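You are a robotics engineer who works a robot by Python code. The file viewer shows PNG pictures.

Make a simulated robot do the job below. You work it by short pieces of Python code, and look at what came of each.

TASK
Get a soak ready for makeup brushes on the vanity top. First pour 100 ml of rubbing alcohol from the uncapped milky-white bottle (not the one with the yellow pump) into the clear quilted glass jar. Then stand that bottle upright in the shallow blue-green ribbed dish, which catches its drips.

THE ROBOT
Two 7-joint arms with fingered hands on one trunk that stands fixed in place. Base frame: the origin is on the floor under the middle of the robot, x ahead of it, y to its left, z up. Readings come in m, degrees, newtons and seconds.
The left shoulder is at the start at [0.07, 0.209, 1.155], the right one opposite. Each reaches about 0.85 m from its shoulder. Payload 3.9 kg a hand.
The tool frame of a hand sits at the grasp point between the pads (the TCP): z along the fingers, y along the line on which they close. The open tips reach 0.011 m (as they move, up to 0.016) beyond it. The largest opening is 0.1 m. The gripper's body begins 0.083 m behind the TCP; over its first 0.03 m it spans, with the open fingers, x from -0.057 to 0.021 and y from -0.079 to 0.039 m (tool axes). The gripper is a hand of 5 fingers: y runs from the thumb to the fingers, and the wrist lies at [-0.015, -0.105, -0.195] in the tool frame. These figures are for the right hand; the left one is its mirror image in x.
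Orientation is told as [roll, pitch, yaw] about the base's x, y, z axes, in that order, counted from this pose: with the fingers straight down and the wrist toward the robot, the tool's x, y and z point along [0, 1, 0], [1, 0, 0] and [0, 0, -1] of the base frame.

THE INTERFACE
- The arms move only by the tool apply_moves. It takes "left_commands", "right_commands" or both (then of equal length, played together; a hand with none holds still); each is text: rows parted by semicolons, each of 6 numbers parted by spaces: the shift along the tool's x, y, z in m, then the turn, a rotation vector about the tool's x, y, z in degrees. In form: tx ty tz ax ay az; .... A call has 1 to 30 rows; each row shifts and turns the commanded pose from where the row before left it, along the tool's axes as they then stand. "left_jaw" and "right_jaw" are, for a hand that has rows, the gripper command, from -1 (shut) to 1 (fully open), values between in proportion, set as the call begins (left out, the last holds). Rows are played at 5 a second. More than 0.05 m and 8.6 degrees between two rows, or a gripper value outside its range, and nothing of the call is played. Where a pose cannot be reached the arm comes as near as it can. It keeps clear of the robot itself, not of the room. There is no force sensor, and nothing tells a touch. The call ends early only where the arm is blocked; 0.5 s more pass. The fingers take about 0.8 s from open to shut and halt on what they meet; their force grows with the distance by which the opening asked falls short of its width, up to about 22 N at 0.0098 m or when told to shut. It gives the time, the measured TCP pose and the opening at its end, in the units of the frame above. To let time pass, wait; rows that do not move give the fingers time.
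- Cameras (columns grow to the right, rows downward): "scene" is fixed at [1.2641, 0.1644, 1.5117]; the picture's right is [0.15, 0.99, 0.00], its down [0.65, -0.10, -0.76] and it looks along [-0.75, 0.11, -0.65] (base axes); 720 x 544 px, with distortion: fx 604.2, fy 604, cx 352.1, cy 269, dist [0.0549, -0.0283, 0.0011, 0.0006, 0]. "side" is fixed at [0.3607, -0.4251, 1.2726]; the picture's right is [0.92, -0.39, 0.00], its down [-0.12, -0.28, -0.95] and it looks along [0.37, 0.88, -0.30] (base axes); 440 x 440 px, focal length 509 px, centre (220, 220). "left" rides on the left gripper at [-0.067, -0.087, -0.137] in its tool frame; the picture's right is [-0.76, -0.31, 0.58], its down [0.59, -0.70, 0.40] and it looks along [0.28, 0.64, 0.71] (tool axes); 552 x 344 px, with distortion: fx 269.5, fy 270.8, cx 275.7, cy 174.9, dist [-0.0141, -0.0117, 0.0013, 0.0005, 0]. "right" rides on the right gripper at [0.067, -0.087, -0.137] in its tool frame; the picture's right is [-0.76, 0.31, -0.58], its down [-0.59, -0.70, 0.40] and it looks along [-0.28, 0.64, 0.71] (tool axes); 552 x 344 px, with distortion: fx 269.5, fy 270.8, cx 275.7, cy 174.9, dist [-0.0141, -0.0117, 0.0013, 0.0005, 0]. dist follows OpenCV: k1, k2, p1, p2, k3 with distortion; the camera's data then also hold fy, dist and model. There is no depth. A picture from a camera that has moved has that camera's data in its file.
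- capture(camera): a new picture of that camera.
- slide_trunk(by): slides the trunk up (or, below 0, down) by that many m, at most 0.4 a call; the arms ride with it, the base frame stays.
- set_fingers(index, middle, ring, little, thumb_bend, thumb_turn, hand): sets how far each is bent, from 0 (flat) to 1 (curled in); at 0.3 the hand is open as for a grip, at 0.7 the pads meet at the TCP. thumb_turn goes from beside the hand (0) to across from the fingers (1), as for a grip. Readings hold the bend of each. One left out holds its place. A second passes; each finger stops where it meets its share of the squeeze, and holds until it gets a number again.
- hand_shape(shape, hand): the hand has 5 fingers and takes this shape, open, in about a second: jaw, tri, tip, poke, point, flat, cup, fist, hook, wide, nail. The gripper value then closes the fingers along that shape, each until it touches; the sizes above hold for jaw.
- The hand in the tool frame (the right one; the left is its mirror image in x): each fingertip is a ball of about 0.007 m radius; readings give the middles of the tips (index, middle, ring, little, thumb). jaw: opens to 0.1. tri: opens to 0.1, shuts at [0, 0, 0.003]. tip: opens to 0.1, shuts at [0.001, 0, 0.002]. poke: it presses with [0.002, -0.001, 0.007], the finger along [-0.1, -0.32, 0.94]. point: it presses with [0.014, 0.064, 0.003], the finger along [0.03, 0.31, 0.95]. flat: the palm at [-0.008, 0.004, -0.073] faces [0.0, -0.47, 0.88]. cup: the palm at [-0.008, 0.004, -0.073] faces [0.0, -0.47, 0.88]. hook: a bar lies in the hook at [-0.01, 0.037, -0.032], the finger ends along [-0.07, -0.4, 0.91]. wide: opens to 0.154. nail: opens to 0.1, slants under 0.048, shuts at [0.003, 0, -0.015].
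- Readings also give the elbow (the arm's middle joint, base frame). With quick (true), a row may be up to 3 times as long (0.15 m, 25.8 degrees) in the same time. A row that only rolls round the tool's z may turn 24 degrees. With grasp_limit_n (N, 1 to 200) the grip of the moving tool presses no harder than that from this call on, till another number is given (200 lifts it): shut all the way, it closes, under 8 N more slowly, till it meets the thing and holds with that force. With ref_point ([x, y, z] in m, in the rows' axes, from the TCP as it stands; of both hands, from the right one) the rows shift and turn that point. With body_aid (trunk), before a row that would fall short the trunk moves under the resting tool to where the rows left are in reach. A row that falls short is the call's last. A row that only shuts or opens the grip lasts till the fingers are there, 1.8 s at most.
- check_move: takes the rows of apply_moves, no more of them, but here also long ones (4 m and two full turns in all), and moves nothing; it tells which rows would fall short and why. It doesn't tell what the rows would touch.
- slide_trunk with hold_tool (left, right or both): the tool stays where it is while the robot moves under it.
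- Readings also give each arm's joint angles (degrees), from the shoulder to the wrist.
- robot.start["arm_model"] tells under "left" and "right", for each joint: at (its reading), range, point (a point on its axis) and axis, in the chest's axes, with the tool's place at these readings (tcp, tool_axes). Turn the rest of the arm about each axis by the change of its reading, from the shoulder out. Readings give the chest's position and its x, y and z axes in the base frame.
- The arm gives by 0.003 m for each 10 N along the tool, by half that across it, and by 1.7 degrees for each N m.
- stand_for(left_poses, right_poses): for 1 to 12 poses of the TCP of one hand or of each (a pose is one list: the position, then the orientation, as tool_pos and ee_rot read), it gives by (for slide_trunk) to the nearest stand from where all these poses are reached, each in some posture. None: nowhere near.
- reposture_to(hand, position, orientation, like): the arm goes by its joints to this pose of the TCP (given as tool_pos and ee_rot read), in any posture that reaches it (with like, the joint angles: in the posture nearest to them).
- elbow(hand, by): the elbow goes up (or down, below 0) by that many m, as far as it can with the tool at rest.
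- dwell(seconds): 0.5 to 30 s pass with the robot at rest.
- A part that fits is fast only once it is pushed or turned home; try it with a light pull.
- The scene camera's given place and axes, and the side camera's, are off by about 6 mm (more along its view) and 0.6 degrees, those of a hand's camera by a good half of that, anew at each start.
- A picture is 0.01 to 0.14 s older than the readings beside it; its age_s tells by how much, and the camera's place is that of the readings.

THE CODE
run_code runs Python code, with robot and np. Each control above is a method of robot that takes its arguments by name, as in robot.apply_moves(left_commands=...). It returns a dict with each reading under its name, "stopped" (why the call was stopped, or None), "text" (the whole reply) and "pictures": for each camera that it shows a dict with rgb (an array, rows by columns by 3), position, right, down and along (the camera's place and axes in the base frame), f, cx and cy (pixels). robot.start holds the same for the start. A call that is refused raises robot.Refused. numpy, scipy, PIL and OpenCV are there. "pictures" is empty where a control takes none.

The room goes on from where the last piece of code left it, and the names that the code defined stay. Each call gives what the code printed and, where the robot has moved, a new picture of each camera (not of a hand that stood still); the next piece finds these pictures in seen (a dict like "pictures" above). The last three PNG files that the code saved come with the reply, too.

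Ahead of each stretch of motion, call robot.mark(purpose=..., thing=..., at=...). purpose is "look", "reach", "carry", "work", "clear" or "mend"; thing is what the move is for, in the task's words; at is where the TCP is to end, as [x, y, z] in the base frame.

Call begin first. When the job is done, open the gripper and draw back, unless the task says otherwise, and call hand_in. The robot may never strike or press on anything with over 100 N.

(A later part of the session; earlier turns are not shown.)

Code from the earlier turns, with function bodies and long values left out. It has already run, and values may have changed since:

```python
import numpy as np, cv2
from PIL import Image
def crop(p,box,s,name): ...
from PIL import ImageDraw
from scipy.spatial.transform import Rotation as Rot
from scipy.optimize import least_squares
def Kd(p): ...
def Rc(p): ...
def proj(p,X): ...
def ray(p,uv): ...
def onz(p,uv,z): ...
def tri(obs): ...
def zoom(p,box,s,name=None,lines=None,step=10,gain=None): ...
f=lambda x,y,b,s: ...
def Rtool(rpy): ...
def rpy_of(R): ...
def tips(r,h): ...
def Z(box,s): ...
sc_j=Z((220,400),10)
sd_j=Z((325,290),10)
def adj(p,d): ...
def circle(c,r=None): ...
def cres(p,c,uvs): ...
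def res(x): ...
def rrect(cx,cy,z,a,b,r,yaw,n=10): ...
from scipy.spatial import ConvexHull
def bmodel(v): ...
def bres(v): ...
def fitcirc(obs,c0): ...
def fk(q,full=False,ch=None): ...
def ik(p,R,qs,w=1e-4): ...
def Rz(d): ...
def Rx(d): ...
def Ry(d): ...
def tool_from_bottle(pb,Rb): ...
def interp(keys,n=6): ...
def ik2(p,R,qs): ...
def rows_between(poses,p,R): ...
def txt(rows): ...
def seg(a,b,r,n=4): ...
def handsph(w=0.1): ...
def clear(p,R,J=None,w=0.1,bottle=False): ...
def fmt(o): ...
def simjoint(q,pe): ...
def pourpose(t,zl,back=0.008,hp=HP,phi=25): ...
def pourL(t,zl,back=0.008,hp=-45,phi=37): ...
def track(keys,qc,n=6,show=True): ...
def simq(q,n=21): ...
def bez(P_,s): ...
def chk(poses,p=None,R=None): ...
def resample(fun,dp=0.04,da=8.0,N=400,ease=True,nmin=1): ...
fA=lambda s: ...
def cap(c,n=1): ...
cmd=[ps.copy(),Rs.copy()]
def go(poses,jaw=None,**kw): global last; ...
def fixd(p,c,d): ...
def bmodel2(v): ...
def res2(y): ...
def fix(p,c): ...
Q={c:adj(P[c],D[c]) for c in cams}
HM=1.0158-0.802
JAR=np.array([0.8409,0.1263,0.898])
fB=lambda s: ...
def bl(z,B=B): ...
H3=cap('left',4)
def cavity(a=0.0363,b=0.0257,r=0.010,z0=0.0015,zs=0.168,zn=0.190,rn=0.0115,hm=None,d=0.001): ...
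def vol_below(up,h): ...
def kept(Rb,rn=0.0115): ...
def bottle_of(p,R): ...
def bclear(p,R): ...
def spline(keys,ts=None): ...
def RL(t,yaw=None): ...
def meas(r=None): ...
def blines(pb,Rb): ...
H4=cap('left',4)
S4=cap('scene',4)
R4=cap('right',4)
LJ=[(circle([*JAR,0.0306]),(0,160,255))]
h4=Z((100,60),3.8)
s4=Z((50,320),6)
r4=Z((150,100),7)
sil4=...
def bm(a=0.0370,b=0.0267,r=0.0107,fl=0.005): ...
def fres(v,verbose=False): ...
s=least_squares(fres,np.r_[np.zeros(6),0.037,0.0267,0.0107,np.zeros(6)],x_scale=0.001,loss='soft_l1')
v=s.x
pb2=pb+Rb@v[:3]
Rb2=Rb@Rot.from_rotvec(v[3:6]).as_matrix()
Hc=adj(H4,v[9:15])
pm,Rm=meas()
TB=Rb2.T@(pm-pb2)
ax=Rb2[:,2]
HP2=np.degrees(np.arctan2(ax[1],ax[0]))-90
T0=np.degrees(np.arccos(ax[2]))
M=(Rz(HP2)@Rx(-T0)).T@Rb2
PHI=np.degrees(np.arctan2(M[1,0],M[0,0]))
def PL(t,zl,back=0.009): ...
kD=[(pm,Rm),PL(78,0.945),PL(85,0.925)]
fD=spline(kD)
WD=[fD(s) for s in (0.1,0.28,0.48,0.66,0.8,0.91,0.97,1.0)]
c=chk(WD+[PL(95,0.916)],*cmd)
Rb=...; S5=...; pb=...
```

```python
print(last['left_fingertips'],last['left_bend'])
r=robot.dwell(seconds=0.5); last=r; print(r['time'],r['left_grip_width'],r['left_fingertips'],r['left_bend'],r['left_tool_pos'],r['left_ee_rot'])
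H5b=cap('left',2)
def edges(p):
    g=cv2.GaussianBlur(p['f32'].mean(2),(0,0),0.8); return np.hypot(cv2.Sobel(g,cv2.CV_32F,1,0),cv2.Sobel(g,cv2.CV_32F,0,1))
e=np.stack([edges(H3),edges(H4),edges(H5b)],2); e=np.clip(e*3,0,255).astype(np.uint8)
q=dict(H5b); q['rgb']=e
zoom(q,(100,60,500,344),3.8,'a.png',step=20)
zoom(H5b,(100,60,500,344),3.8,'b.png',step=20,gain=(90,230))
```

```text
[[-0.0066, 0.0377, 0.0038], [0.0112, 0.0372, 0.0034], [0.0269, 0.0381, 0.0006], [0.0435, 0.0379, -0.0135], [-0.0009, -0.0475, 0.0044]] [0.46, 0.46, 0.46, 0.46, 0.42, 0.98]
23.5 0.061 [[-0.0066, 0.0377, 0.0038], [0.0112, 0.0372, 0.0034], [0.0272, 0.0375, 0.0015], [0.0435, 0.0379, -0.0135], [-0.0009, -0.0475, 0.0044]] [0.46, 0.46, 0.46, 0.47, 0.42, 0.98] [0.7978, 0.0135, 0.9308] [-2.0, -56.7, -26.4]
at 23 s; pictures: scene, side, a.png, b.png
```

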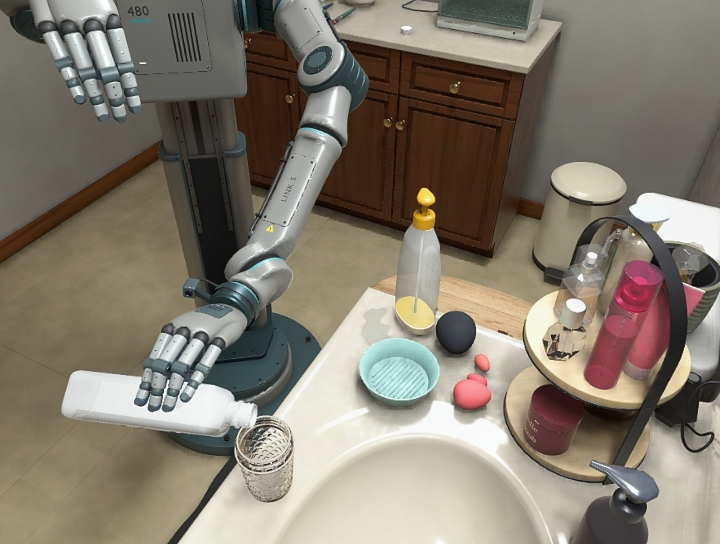

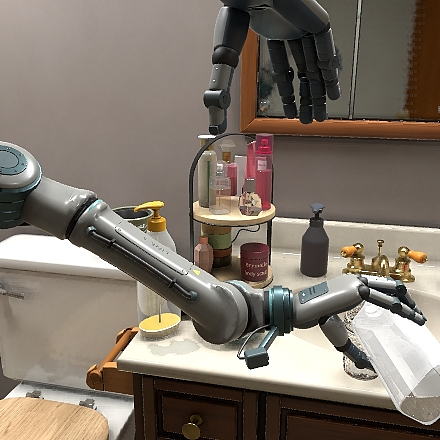

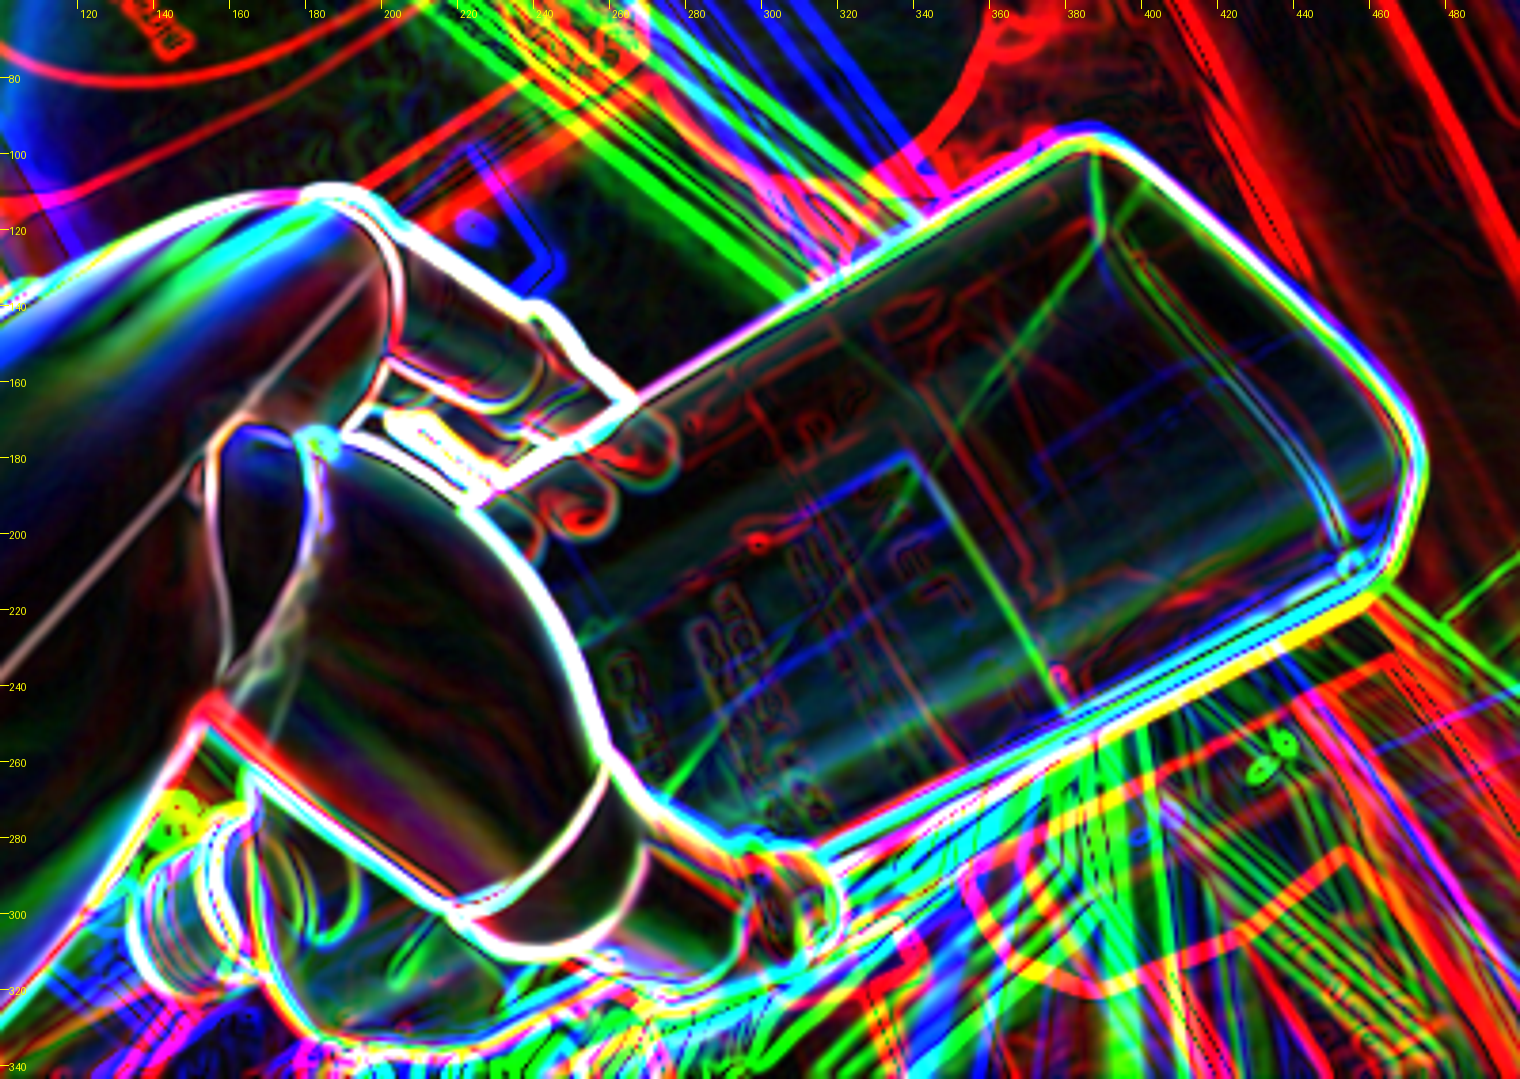

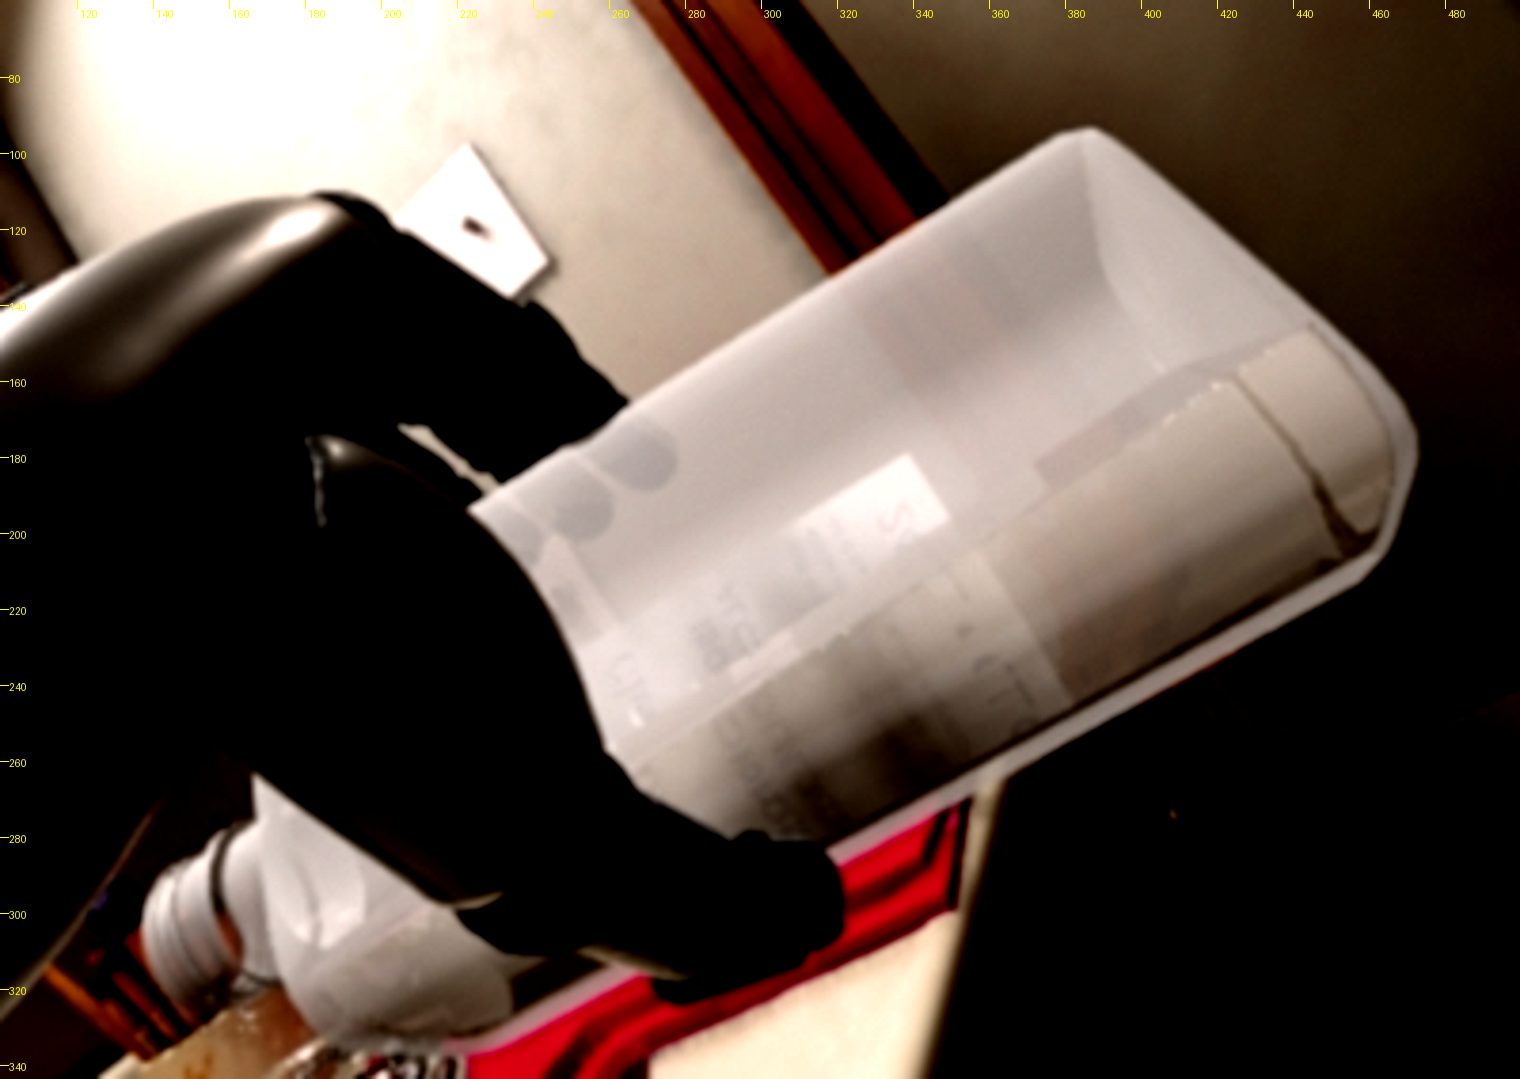

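```python
TN=[85.0]
def tilt_to(ts,zl0,zl1):
    W=[PL(t,zl0+(zl1-zl0)*(i+1)/len(ts)) for i,t in enumerate(ts)]
    TN[0]=ts[-1]; return go(W)
def grab(c):
    r=robot.capture(camera=c); p=dict(r['pictures'][c]); p['f32']=p['rgb'].astype(np.float32); p['t']=r.get('time'); return fix(p,c)
def montage(ps_,box,s,name,cols=4,lines=None):
    ims=[zoom(p,box,s,lines=lines,step=20) for p in ps_]
    for im,p in zip(ims,ps_): ImageDraw.Draw(im).text((20,im.height-14),str(p.get('t')),fill=(255,0,0))
    w,h=ims[0].size; M=Image.new('RGB',(w*cols,h*((len(ims)+cols-1)//cols)))
    for i,im in enumerate(ims): M.paste(im,(w*(i%cols),h*(i//cols)))
    M.save(name)
robot.mark(purpose='work',thing='pour rubbing alcohol into the quilted glass jar',at=[float(v) for v in PL(89.8,0.921)[0].round(3)])
r=tilt_to([85.6,86.4,87.1,87.7,88.2,88.7,89.1,89.5,89.8],0.925,0.921)
seq=[grab('scene') for _ in range(8)]
H6=grab('left'); R6=grab('right')
montage(seq,(225,395,305,510),5,'a.png')
zoom(H6,(100,60,500,344),3.8,'b.png',step=20,gain=(60,230))
print([p['t'] for p in seq])
```

```text
t 25.6 stopped None pos [0.7978 0.0142 0.9356] err mm [-1.3  2.3 -2.2] deg [ 0.37  0.15 -0.16] w 0.061 q [85.4, 17.7, 56.5, 54.9, -72.8, 41.4, -13.5] chest [0.0, -0.0003, 1.1538]
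[None, None, None, None, None, None, None, None]
at 31 s; pictures: scene, left, side, a.png, b.png
```

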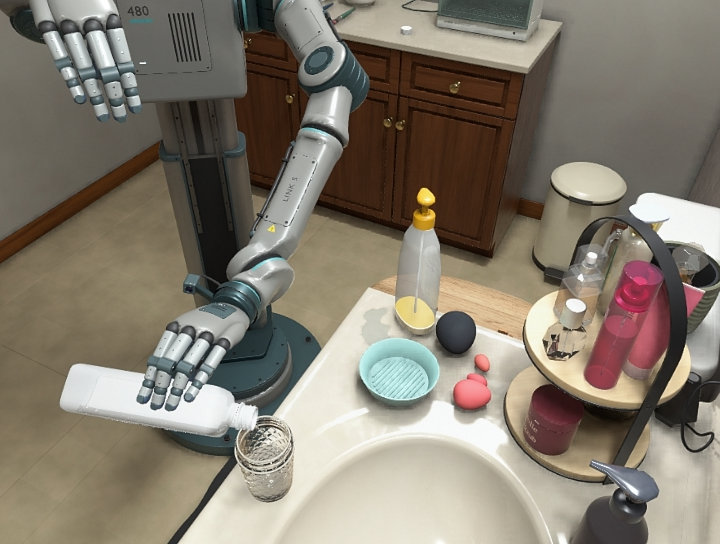

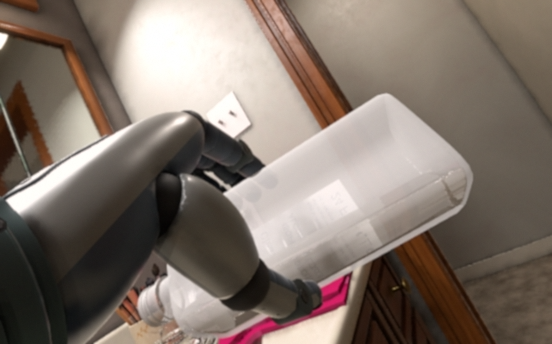

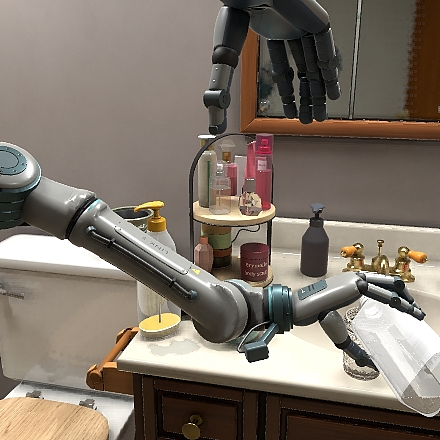

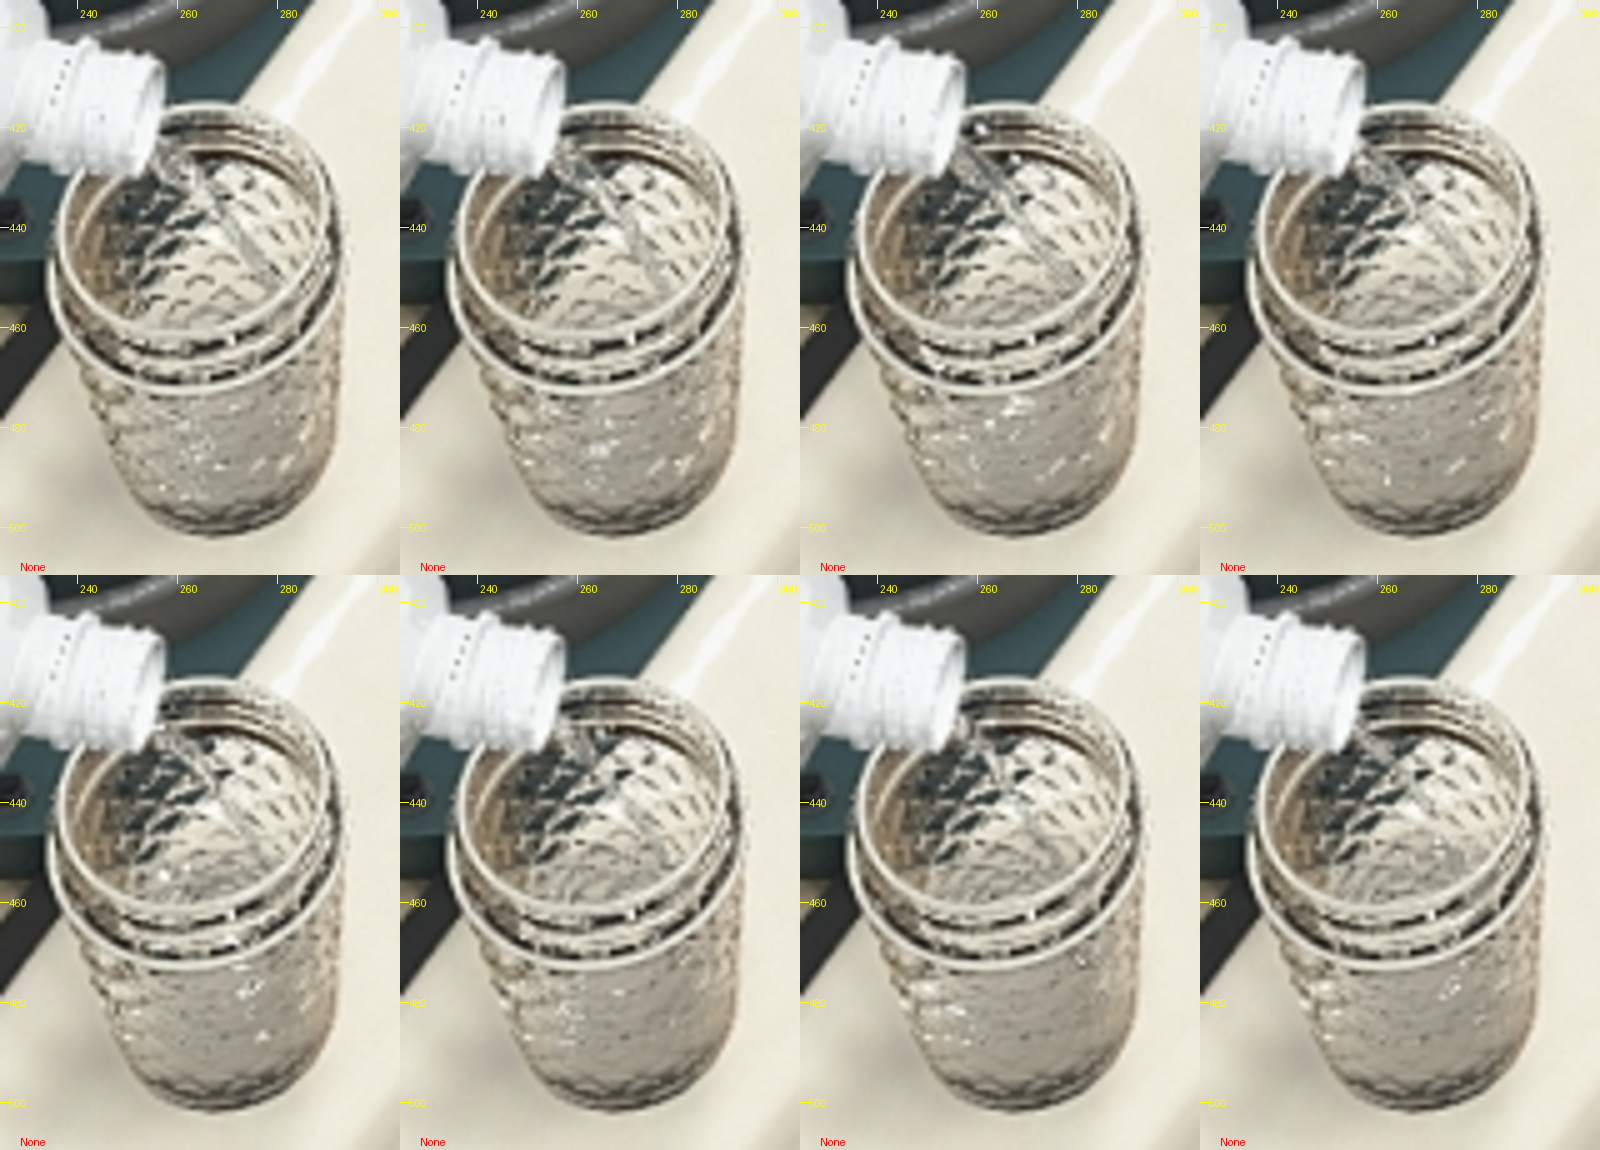

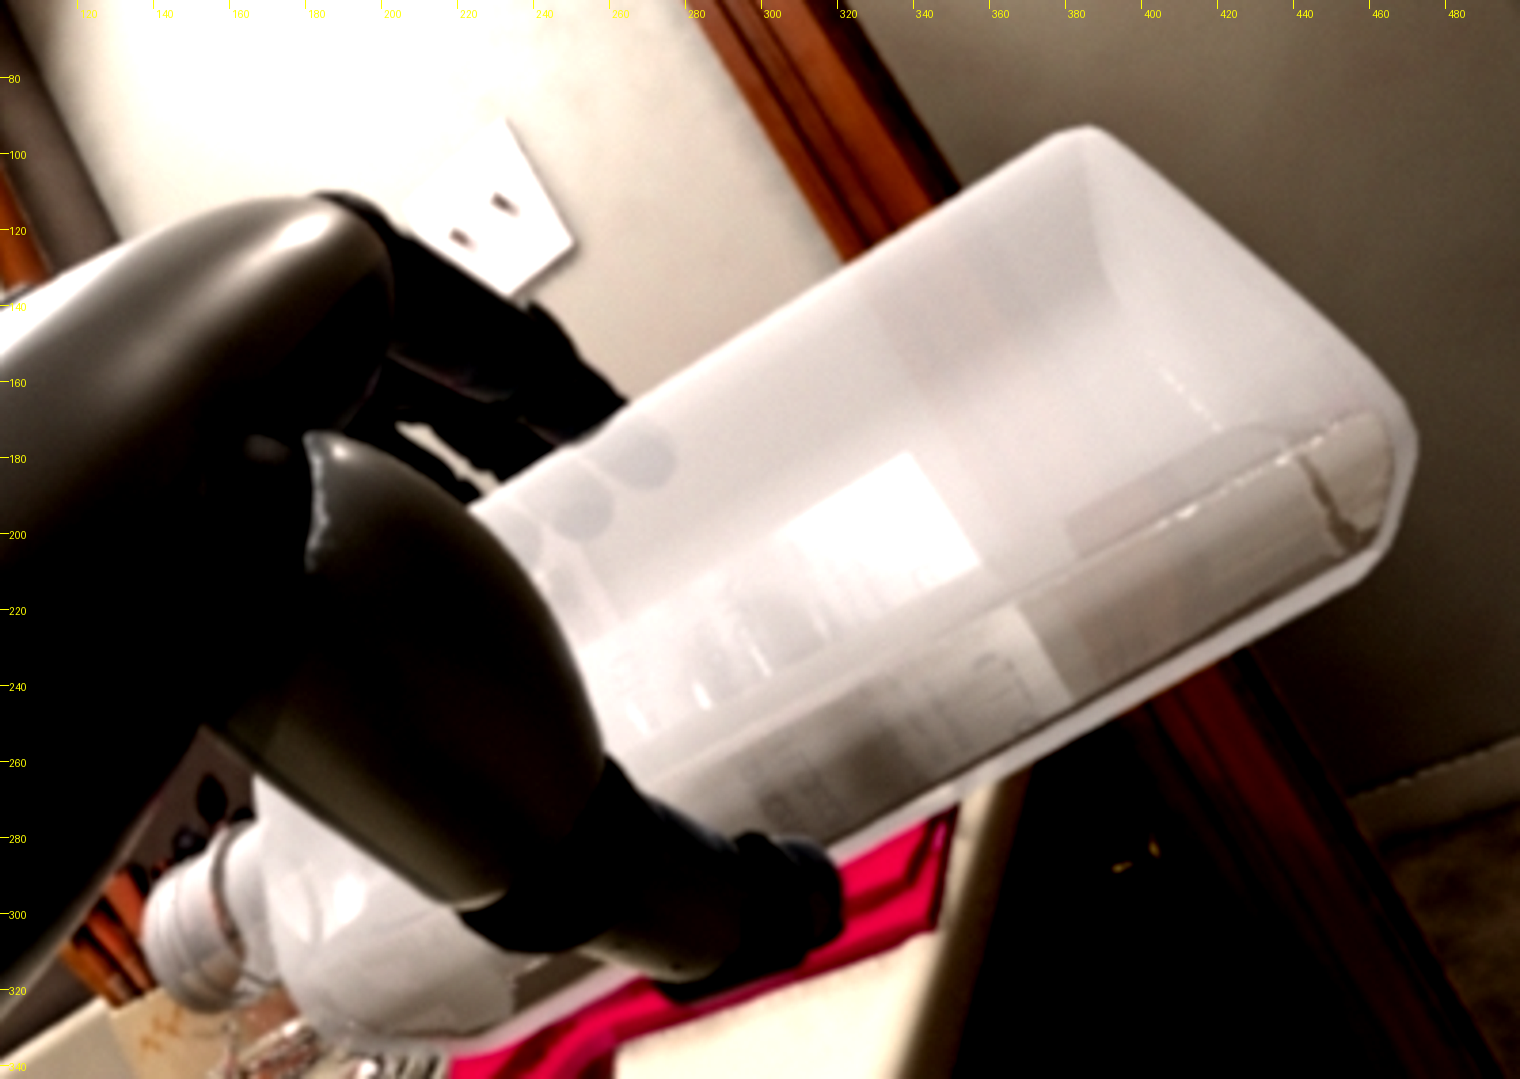

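```python
S7=grab('scene')
LV=[(circle([JAR[0],JAR[1],z,0.027]),c) for z,c in((0.83,(255,0,0)),(0.84,(0,200,0)),(0.85,(0,0,255)))]
a=zoom(S7,(225,405,305,510),9,gain=(90,250)); b=zoom(S7,(225,405,305,510),9,lines=LV,gain=(90,250))
M=Image.new('RGB',(a.width*2,a.height)); M.paste(a,(0,0)); M.paste(b,(a.width,0)); M.save('a.png')
```

```text
at 35 s; pictures: a.png
```

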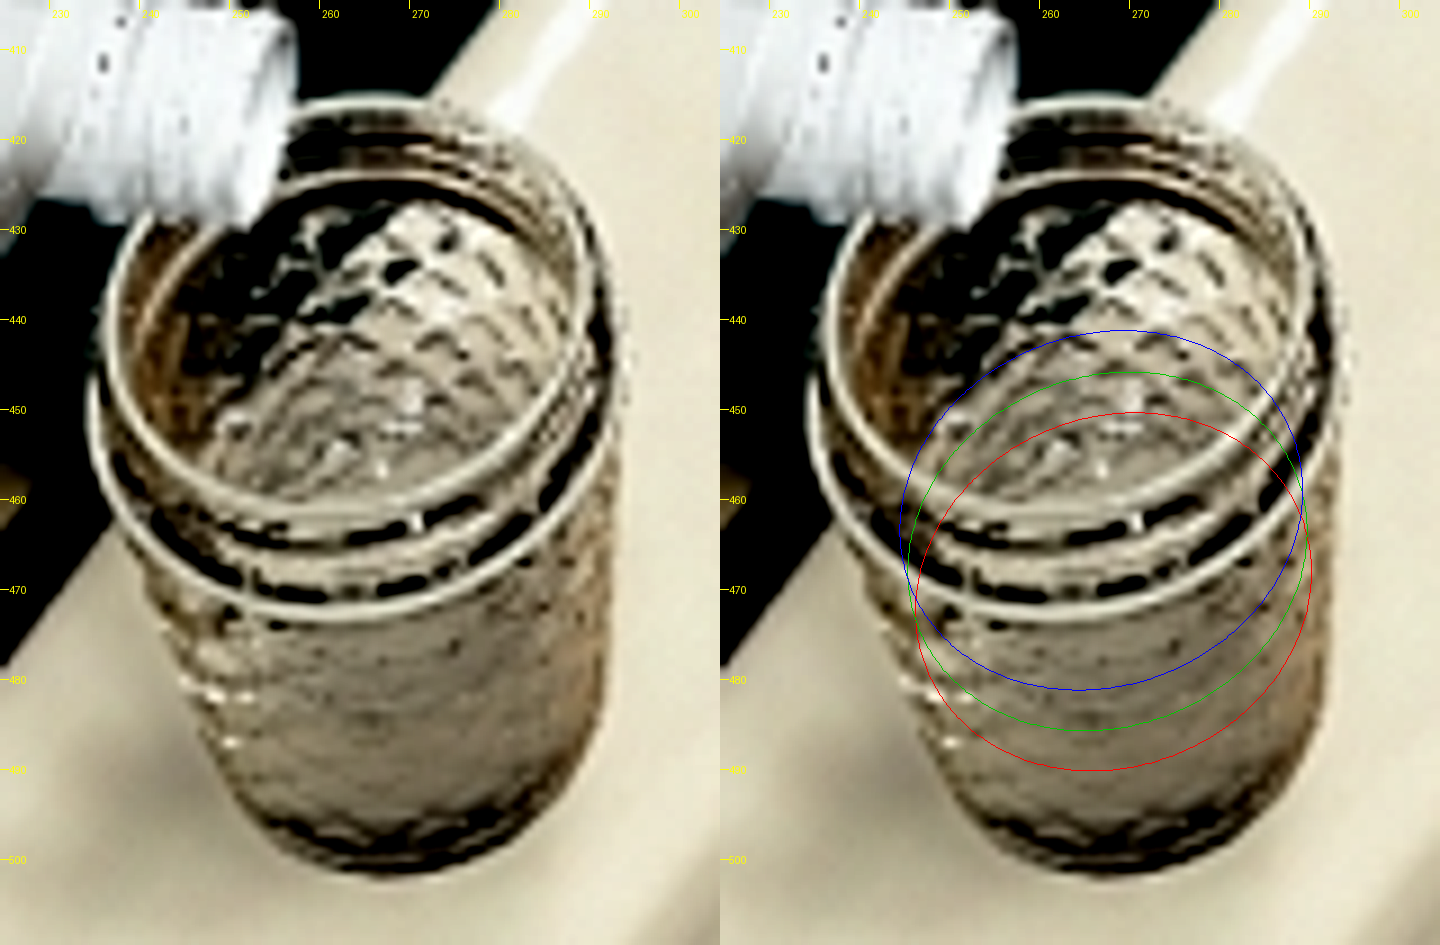

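```python
S8=cap('scene',3); H8=cap('left',2)
def diffim(a,b,box,s,k=4,lines=None):
    A=a['f32']; Bm=b['f32']
    m=np.s_[440:500,300:340]; A=A*(Bm[m].mean((0,1))/A[m].mean((0,1)))
    q=dict(a); q['rgb']=np.clip(128+k*(A-Bm),0,255).astype(np.uint8); return zoom(q,box,s,lines=lines)
box=(225,405,305,510)
a=diffim(S8,S5,box,9); b=diffim(S8,S7,box,9)
M=Image.new('RGB',(a.width*2,a.height)); M.paste(a,(0,0)); M.paste(b,(a.width,0)); M.save('a.png')
zoom(H8,(100,60,500,344),3.8,'b.png',step=20,gain=(60,230))
```

```text
at 42 s; pictures: a.png, b.png
```

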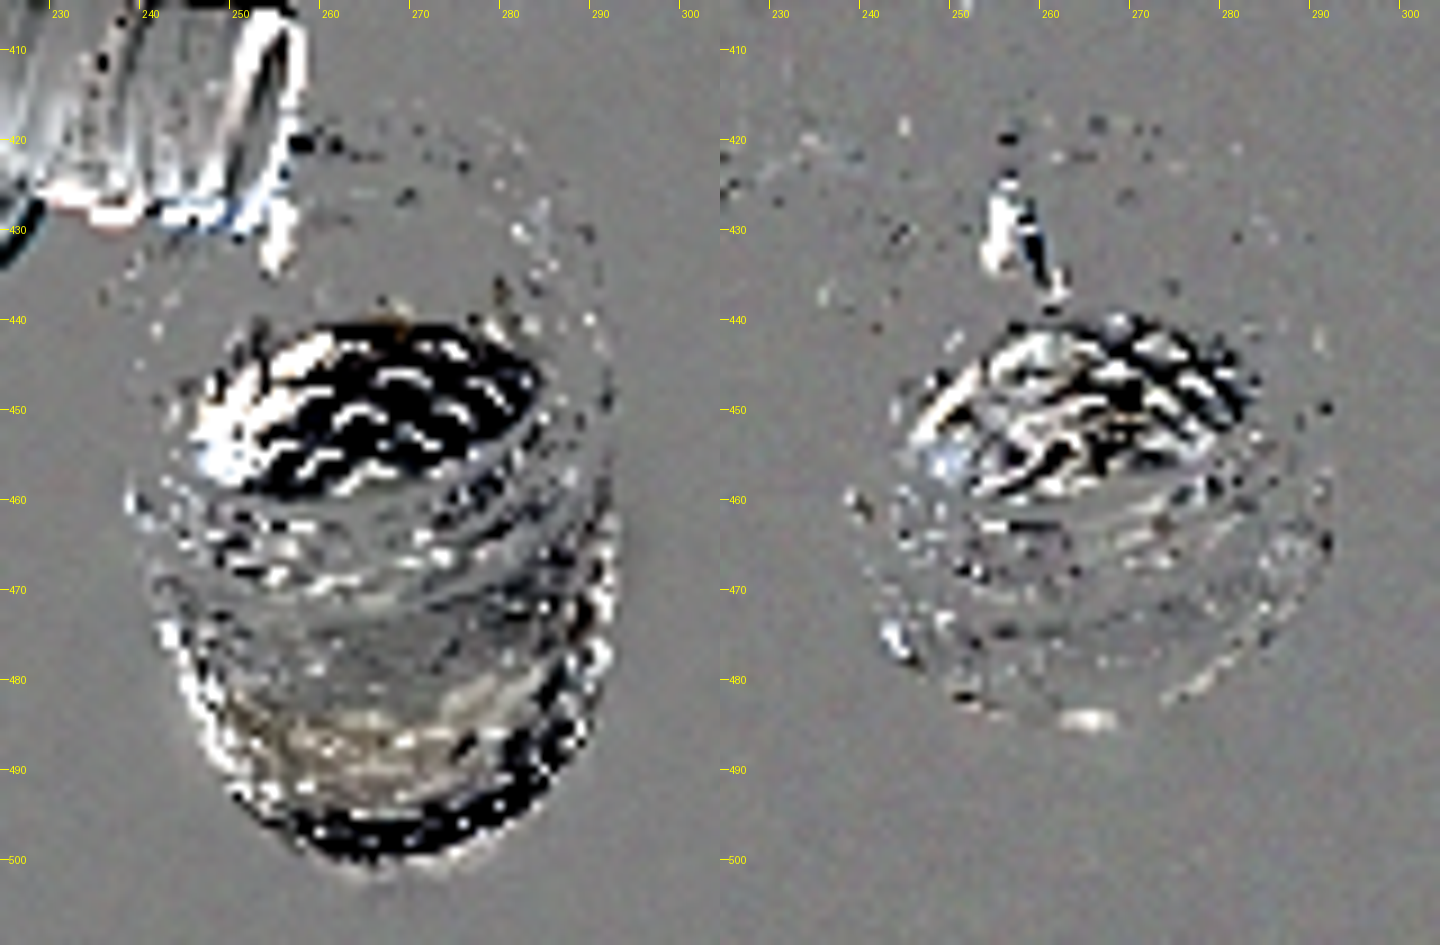

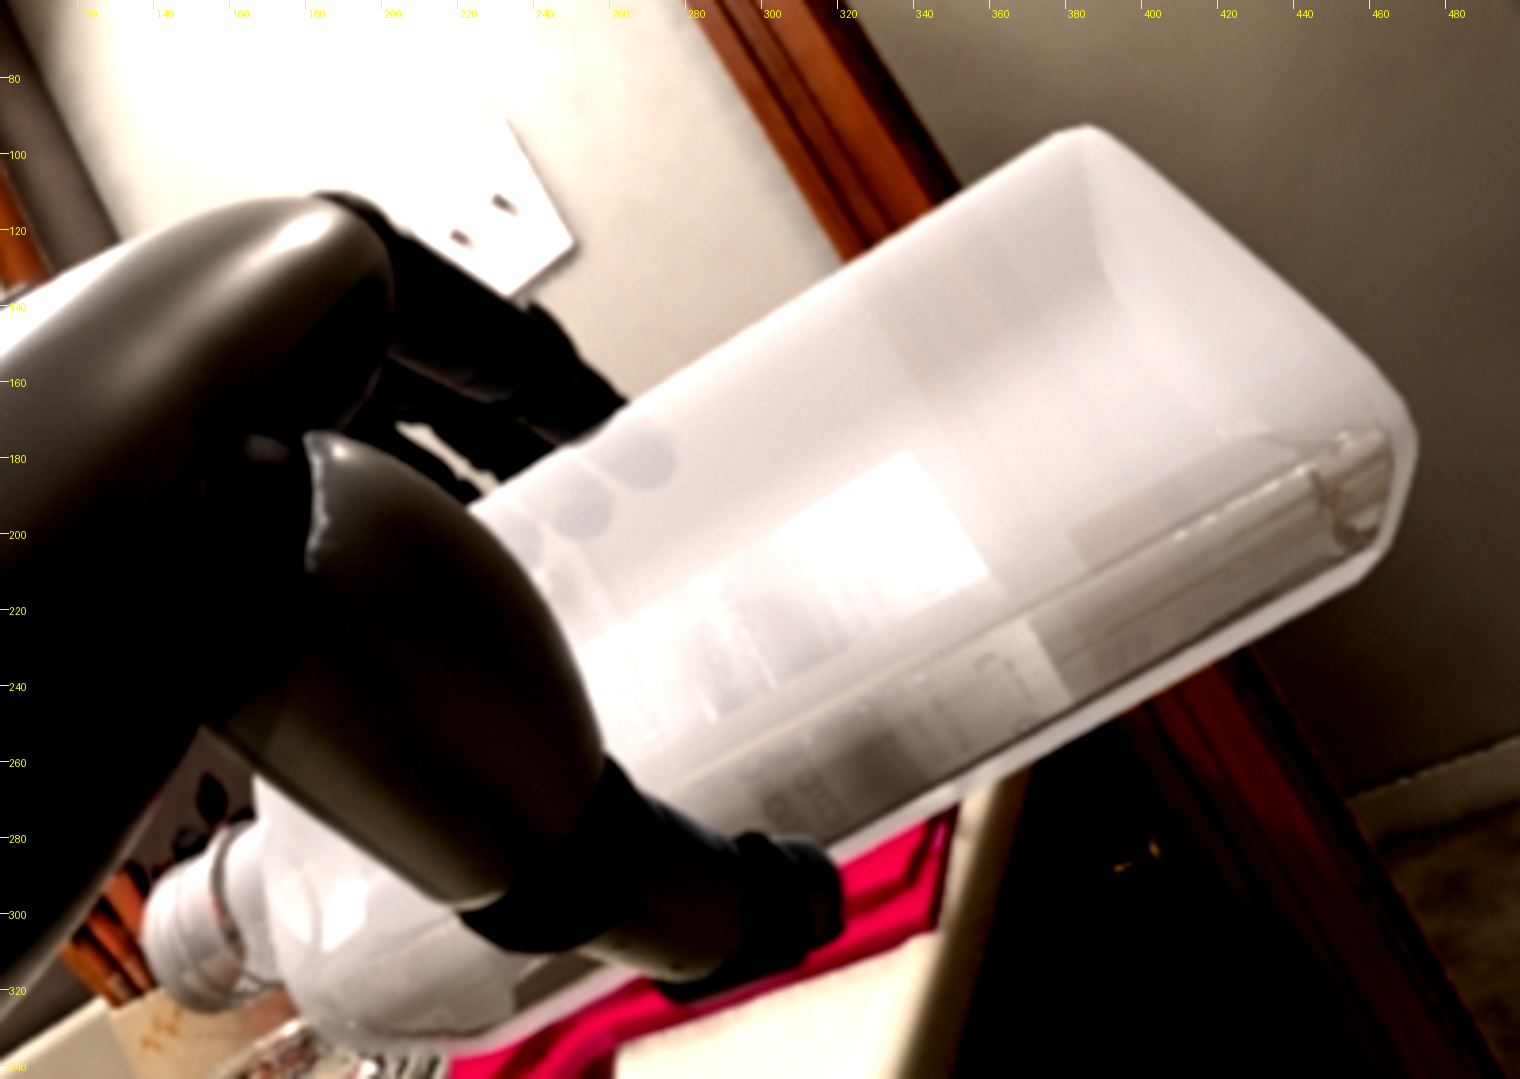

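```python
def axd(p,uv):
    o,d=ray(p,uv); t=((JAR[:2]-o[:2])@d[:2])/(d[:2]@d[:2]); X=o+t*d
    return round(float(np.cross(d[:2]/np.linalg.norm(d[:2]),X[:2]-JAR[:2])*1000),1),round(float(X[2]),4)
print('scene L',[axd(Q['scene'],u) for u in sc_j((143,500),(200,670),(228,750),(252,810),(280,885))])
print('scene R',[axd(Q['scene'],u) for u in sc_j((738,450),(740,600),(735,720),(728,810))])
print('side L',[axd(Q['side'],u) for u in sd_j((172,325),(178,450),(180,600),(182,740))])
print('side R',[axd(Q['side'],u) for u in sd_j((650,380),(630,480),(605,580),(580,700),(560,790))])
def hitcyl(p,uv,r,far=True):
    o,d=ray(p,uv); a=d[:2]@d[:2]; b=(o[:2]-JAR[:2])@d[:2]; c=(o[:2]-JAR[:2])@(o[:2]-JAR[:2])-r*r
    D_=b*b-a*c
    if D_<0: return np.nan
    return round(float((o+d*(-b+(1 if far else -1)*np.sqrt(D_))/a)[2]),4)
dz=Z((225,405),9)
for r_ in (0.027,0.028,0.029,0.030):
    print(r_,'far',[hitcyl(Q['scene'],u,r_) for u in dz((390,320),(300,335),(235,385),(470,332),(535,378))],'near',[hitcyl(Q['scene'],u,r_,False) for u in dz((365,722),(245,697),(485,683))],
      'base',hitcyl(Q['scene'],sc_j((480,1024))[0],r_,False),hitcyl(Q['side'],sd_j((405,907))[0],r_,False))
print(hitcyl(Q['scene'],sc_j((460,153))[0],0.032),hitcyl(Q['scene'],sc_j((460,168))[0],0.029))
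# bottle gauge: front liquid line against the near wall, in the bottle frame
cT=(Rb2.T@(Hc['position']-pb2)); RcB=Rb2.T@Rc(Hc).T
def bray(uv):
    o,d=ray(Hc,uv); return cT,Rb2.T@d
for nm,uvs in dict(H4=h4((990,385),(925,470),(800,632),(670,800)),H5=h4((1300,330),(1200,392),(1030,510),(850,632),(700,725)),H8=h4((1340,438),(1300,470),(1180,535),(1030,617),(880,692),(700,782))).items():
    o=[]
    for uv in uvs:
        c,d=bray(uv); X=c+d*(-0.0252-c[0])/d[0]; o.append((round(X[2]*1000),round(X[1]*1000,1)))
    print(nm,o)
```

```text
scene L [(35.4, 0.8913), (33.0, 0.8542), (31.6, 0.8358), (30.2, 0.8213), (28.7, 0.8029)]
scene R [(-33.5, 0.8759), (-32.0, 0.8441), (-29.9, 0.8175), (-27.8, 0.797)]
side L [(35.2, 0.8826), (32.8, 0.8611), (30.7, 0.8347), (28.6, 0.8097)]
side R [(-35.2, 0.8851), (-33.9, 0.8678), (-31.9, 0.85), (-30.2, 0.8286), (-28.7, 0.8122)]
0.027 far [0.8527, 0.8545, 0.8535, 0.8524, 0.8506] near [0.8423, 0.8382, 0.8433] base 0.8028 0.8029
0.028 far [0.8512, 0.853, 0.8517, 0.8507, 0.848] near [0.844, 0.841, 0.8451] base 0.8047 0.8036
0.029 far [0.8497, 0.8515, 0.8499, 0.8489, 0.8456] near [0.8457, 0.8437, 0.8469] base 0.8065 0.8043
0.03 far [0.8483, 0.85, 0.8481, 0.8472, 0.8433] near [0.8474, 0.8462, 0.8487] base 0.8083 0.805
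0.8977 0.8988
H4 [(39, np.float64(-0.7)), (54, np.float64(6.5)), (80, np.float64(19.6)), (106, np.float64(32.4))]
H5 [(3, np.float64(15.2)), (18, np.float64(16.2)), (45, np.float64(19.7)), (74, np.float64(23.0)), (98, np.float64(24.9))]
H8 [(9, np.float64(30.7)), (15, np.float64(31.9)), (31, np.float64(32.2)), (52, np.float64(32.7)), (73, np.float64(32.4)), (101, np.float64(32.1))]
at 42 s; pictures: none, as the robot has not moved
```

```python
from scipy.ndimage import map_coordinates, gaussian_filter
def samp(img,uv): return map_coordinates(img,[uv[:,1],uv[:,0]],order=1,mode='nearest')
# virtual camera in the bottle frame (as at H4), refined per picture on the outline
camB=dict(H4); camB['position']=cT; camB['right'],camB['down'],camB['along']=RcB.T
def outline_pts(p,cam,dims):
    M=bm(*dims); uv=proj(cam,M); h=ConvexHull(uv); V=uv[h.vertices]; V=np.r_[V,V[:1]]
    d=np.r_[0,np.cumsum(np.linalg.norm(np.diff(V,axis=0),axis=1))]; t=np.arange(0,d[-1],4.)
    C=np.c_[np.interp(t,d,V[:,0]),np.interp(t,d,V[:,1])]; T=np.roll(C,-1,0)-np.roll(C,1,0); T/=np.linalg.norm(T,axis=1)[:,None]; N=np.c_[T[:,1],-T[:,0]]
    ok=((C[:,0]>272)&(C[:,1]<215))|((C[:,0]>328)&(C[:,1]>=215))|((C[:,1]>331)&(C[:,0]>185)&(C[:,0]<218))|((C[:,0]<143)&(C[:,1]>295)&(C[:,1]<315))
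    out=[]; ss=np.arange(-5,5.01,0.25); im=gaussian_filter(p['f32'],(0.5,0.5,0))
    for c,n in zip(C[ok],N[ok]):
        pr=np.stack([samp(im[...,k],c+ss[:,None]*n) for k in range(3)],1); g=np.linalg.norm(pr[4:]-pr[:-4],axis=1); i=np.argmax(g)
        if g[i]>14 and 0<i<len(g)-1: out.append(c+ss[i+2]*n)
    return np.array(out)
pics=dict(H3=H3,H4=H4,H5=H5b,H6=H6,H8=H8)
dims=np.array([0.0378,0.0265,0.0118,0.005]); dd={k:np.zeros(6) for k in pics}
for it in range(2):
    OP={k:outline_pts(p,adj(camB,dd[k]),dims) for k,p in pics.items()}
    def rr(v):
        o=[]; dm=v[:4]; M=bm(*dm); base=v[4:10]
        for i,k in enumerate(pics):
            e=v[10+6*i:16+6*i]; h=ConvexHull(proj(adj(camB,base+e),M)).equations
            o+=list(np.max(OP[k]@h[:,:2].T+h[:,2],axis=1)/0.7)+list(e[:3]/0.002)+list(e[3:]/0.012)
        o+=[(dm[0]-0.0373)/0.0005,(dm[1]-0.0266)/0.0005]+list(base[:3]/0.003)+list(base[3:]/0.015)
        return np.array(o)
    s=least_squares(rr,np.r_[dims,np.zeros(36)],x_scale=0.001,loss='soft_l1',max_nfev=15)
    dims=s.x[:4]; dd={k:s.x[4:10]+s.x[10+6*i:16+6*i] for i,k in enumerate(pics)}
print(dims*1000,np.sqrt(np.mean(s.fun**2)))
CB={k:adj(camB,dd[k]) for k in pics}; UP={}
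for k,p in pics.items():
    UP[k]=Rc(CB[k]).T@Rc(p)@np.array([0,0,1.])
    print(k,len(OP[k]),(dd[k][:3]*1000).round(1),np.degrees(dd[k][3:]).round(2),'up',UP[k].round(3),'tilt',np.degrees(np.arccos(UP[k][2])).round(2))
def wallring(t):
    R_=rrect(0,0,0,dims[0]-t,dims[1]-t,dims[2]-t,90,20)[:,:2]; d=np.r_[0,np.cumsum(np.linalg.norm(np.diff(R_,axis=0),axis=1))]; u=np.linspace(0,d[-1],800)
    return np.c_[np.interp(u,d,R_[:,0]),np.interp(u,d,R_[:,1])]
def rect(k,t=0.0012,near=True,hs=np.arange(-0.03,0.015,0.0002),zs=np.arange(0.005,0.12,0.0005)):
    up=UP[k]; Rg_=wallring(t); hh=Rg_@up[:2]; side=Rg_@np.array([up[1],-up[0]])
    m=(side>0) if near else (side<0); Pn=Rg_[m]; hn=hh[m]; o=np.argsort(hn); Pn=Pn[o]; hn=hn[o]
    Hh,Zz=np.meshgrid(hs,zs,indexing='ij'); loc=Hh-up[2]*(Zz-0.088)
    X=np.c_[np.interp(loc.ravel(),hn,Pn[:,0]),np.interp(loc.ravel(),hn,Pn[:,1]),Zz.ravel()]
    return samp(pics[k]['f32'].mean(2),proj(CB[k],X)).reshape(Hh.shape),hs
ims=[]
for k in ('H4','H5','H6','H8'):
    I,hs=rect(k); g=np.gradient(gaussian_filter(I,(1.5,2)),axis=0)
    A=np.r_[np.clip((I[::-1]-100)*2.2,0,255),np.clip(128+g[::-1]*90,0,255)].astype(np.uint8)
    im=Image.fromarray(A).resize((A.shape[1]*2-60,A.shape[0]*2)).convert('RGB'); d=ImageDraw.Draw(im); d.text((200,2),k,fill=(255,0,0))
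    for h in range(-30,15,5):
        for off in (0,len(hs)*2):
            yy=off+(len(hs)-0.5-(h/1000-hs[0])/0.0002)*2; d.line([0,yy,10,yy],fill=(255,0,0)); d.text((12,yy-5),str(h),fill=(255,0,0))
    ims.append(im)
M=Image.new('RGB',(sum(i.width for i in ims),ims[0].height))
for i,im in enumerate(ims): M.paste(im,(i*im.width,0))
M.save('a.png')
```

```text
[38.50914042 28.18565801 13.22835783  5.99449083] 1.4497239334337642
H3 117 [ 2.6  3.6 -2.5] [ 0.41 -0.98 -1.49] up [-0.008  0.007  1.   ] tilt 0.79
H4 117 [-1.7 -0.2  3.4] [0.6  0.74 0.19] up [-0.483 -0.802  0.352] tilt 69.4
H5 118 [-1.6 -0.8  3.7] [ 2.12 -0.11  0.59] up [-0.518 -0.854  0.062] tilt 86.45
H6 116 [-1.6 -0.7  3.4] [ 2.2  -0.29  0.61] up [-0.518 -0.855 -0.024] tilt 91.37
H8 116 [-1.6 -0.8  3.5] [ 2.26 -0.28  0.64] up [-0.517 -0.855 -0.025] tilt 91.42
at 42 s; pictures: a.png
```

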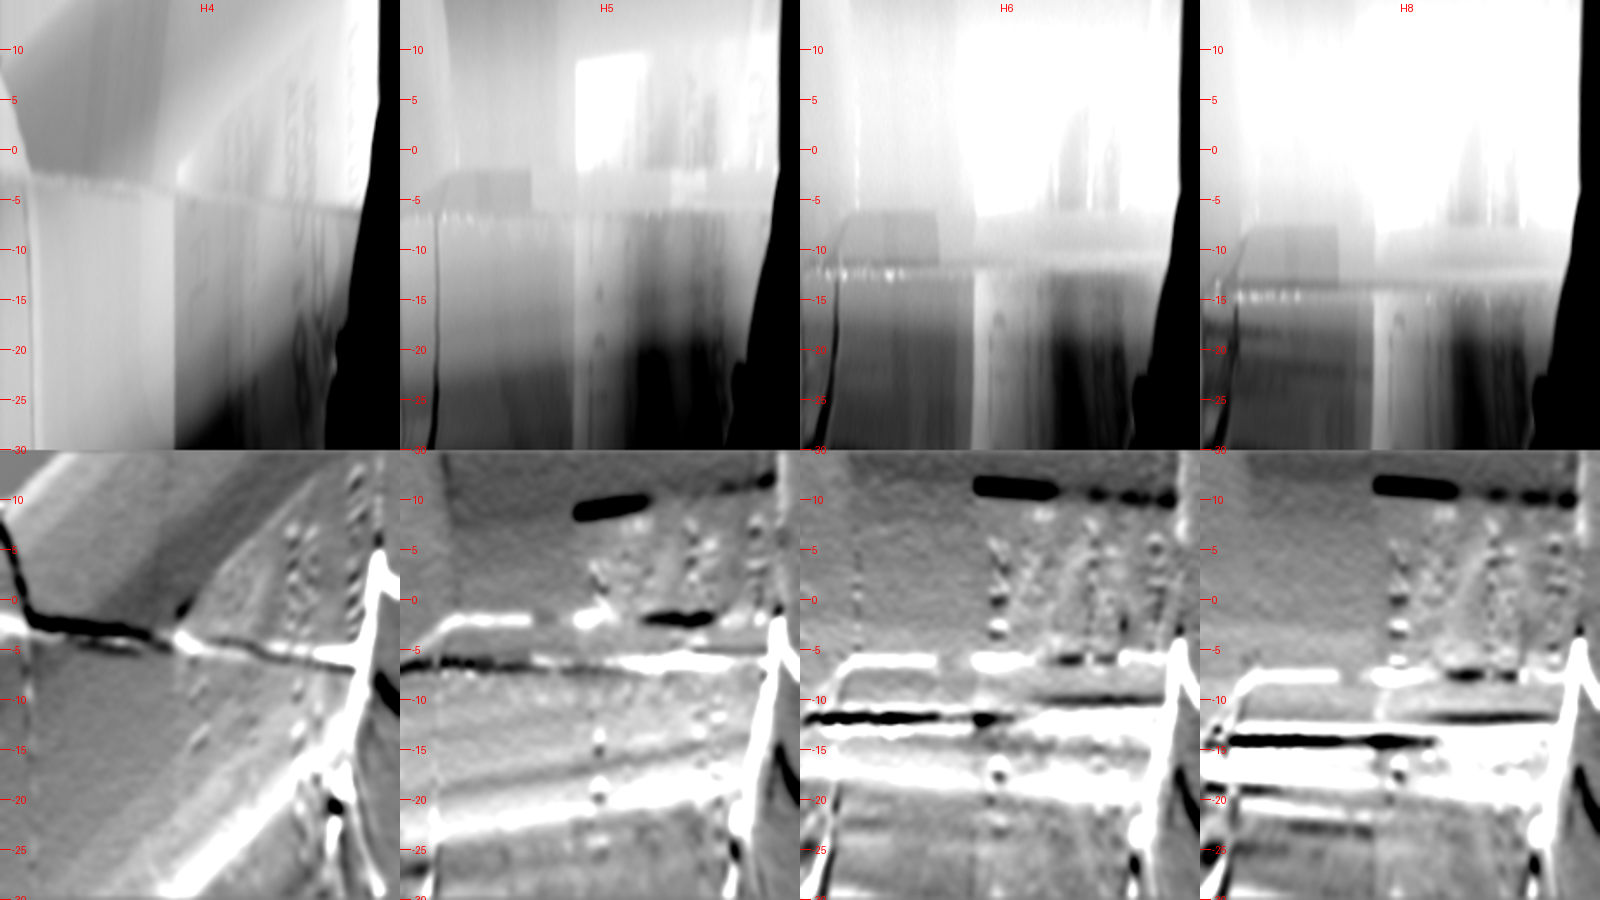

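```python
def gauge(p,k='H8'):
    pics['x']=p; CB['x']=CB[k]; UP['x']=Rc(CB[k]).T@Rc(p)@np.array([0,0,1.])
    hs=np.arange(-0.02,0.0,0.0001)
    I,_=rect('x',hs=hs,zs=np.arange(0.024,0.040,0.0005)); g=np.gradient(gaussian_filter(I.mean(1),3))
    m=hs>-0.0168; f_=hs[m][np.argmin(g[m])]; m2=hs>f_+0.003; b_=hs[m2][np.argmax(g[m2])]
    return round(f_*1000,2),round(b_*1000,2)
def jarlevel(p,r_=0.0285):
    A=p['f32']; Bm=S5['f32']; m=np.s_[440:500,300:340]; A=A*(Bm[m].mean((0,1))/A[m].mean((0,1))); Df=np.abs(A-Bm).mean(2)
    ang=np.radians(np.linspace(150,215,40)); zs=np.arange(0.825,0.875,0.0005)
    pr=np.array([np.mean(np.minimum(samp(Df,proj(p,np.c_[JAR[0]+r_*np.cos(ang),JAR[1]+r_*np.sin(ang),0*ang+z])),25)) for z in zs])
    hi=np.percentile(pr,90); lo=np.median(pr[-12:]); i=np.where(pr>(hi+lo)/2)[0][-1]
    return round(float(zs[i]),4)
print('old',gauge(H5b,'H5'),gauge(H6),gauge(H8),[jarlevel(p) for p in seq[2:]+[S7,S8]])
log=[]
for i in range(2):
    h=grab('left'); s_=grab('scene'); log.append((h,s_)); print(gauge(h),jarlevel(s_))
montage([l[1] for l in log],(225,395,305,510),7,'a.png',cols=2)
```

```text
old (np.float64(-6.7), np.float64(-2.1)) (np.float64(-12.0), np.float64(-6.1)) (np.float64(-14.2), np.float64(-7.7)) [0.8715, 0.8375, 0.838, 0.8345, 0.836, 0.8375, 0.8505, 0.8505]
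(np.float64(-14.5), np.float64(-7.9)) 0.8525
(np.float64(-14.6), np.float64(-8.0)) 0.852
at 47 s; pictures: a.png
```

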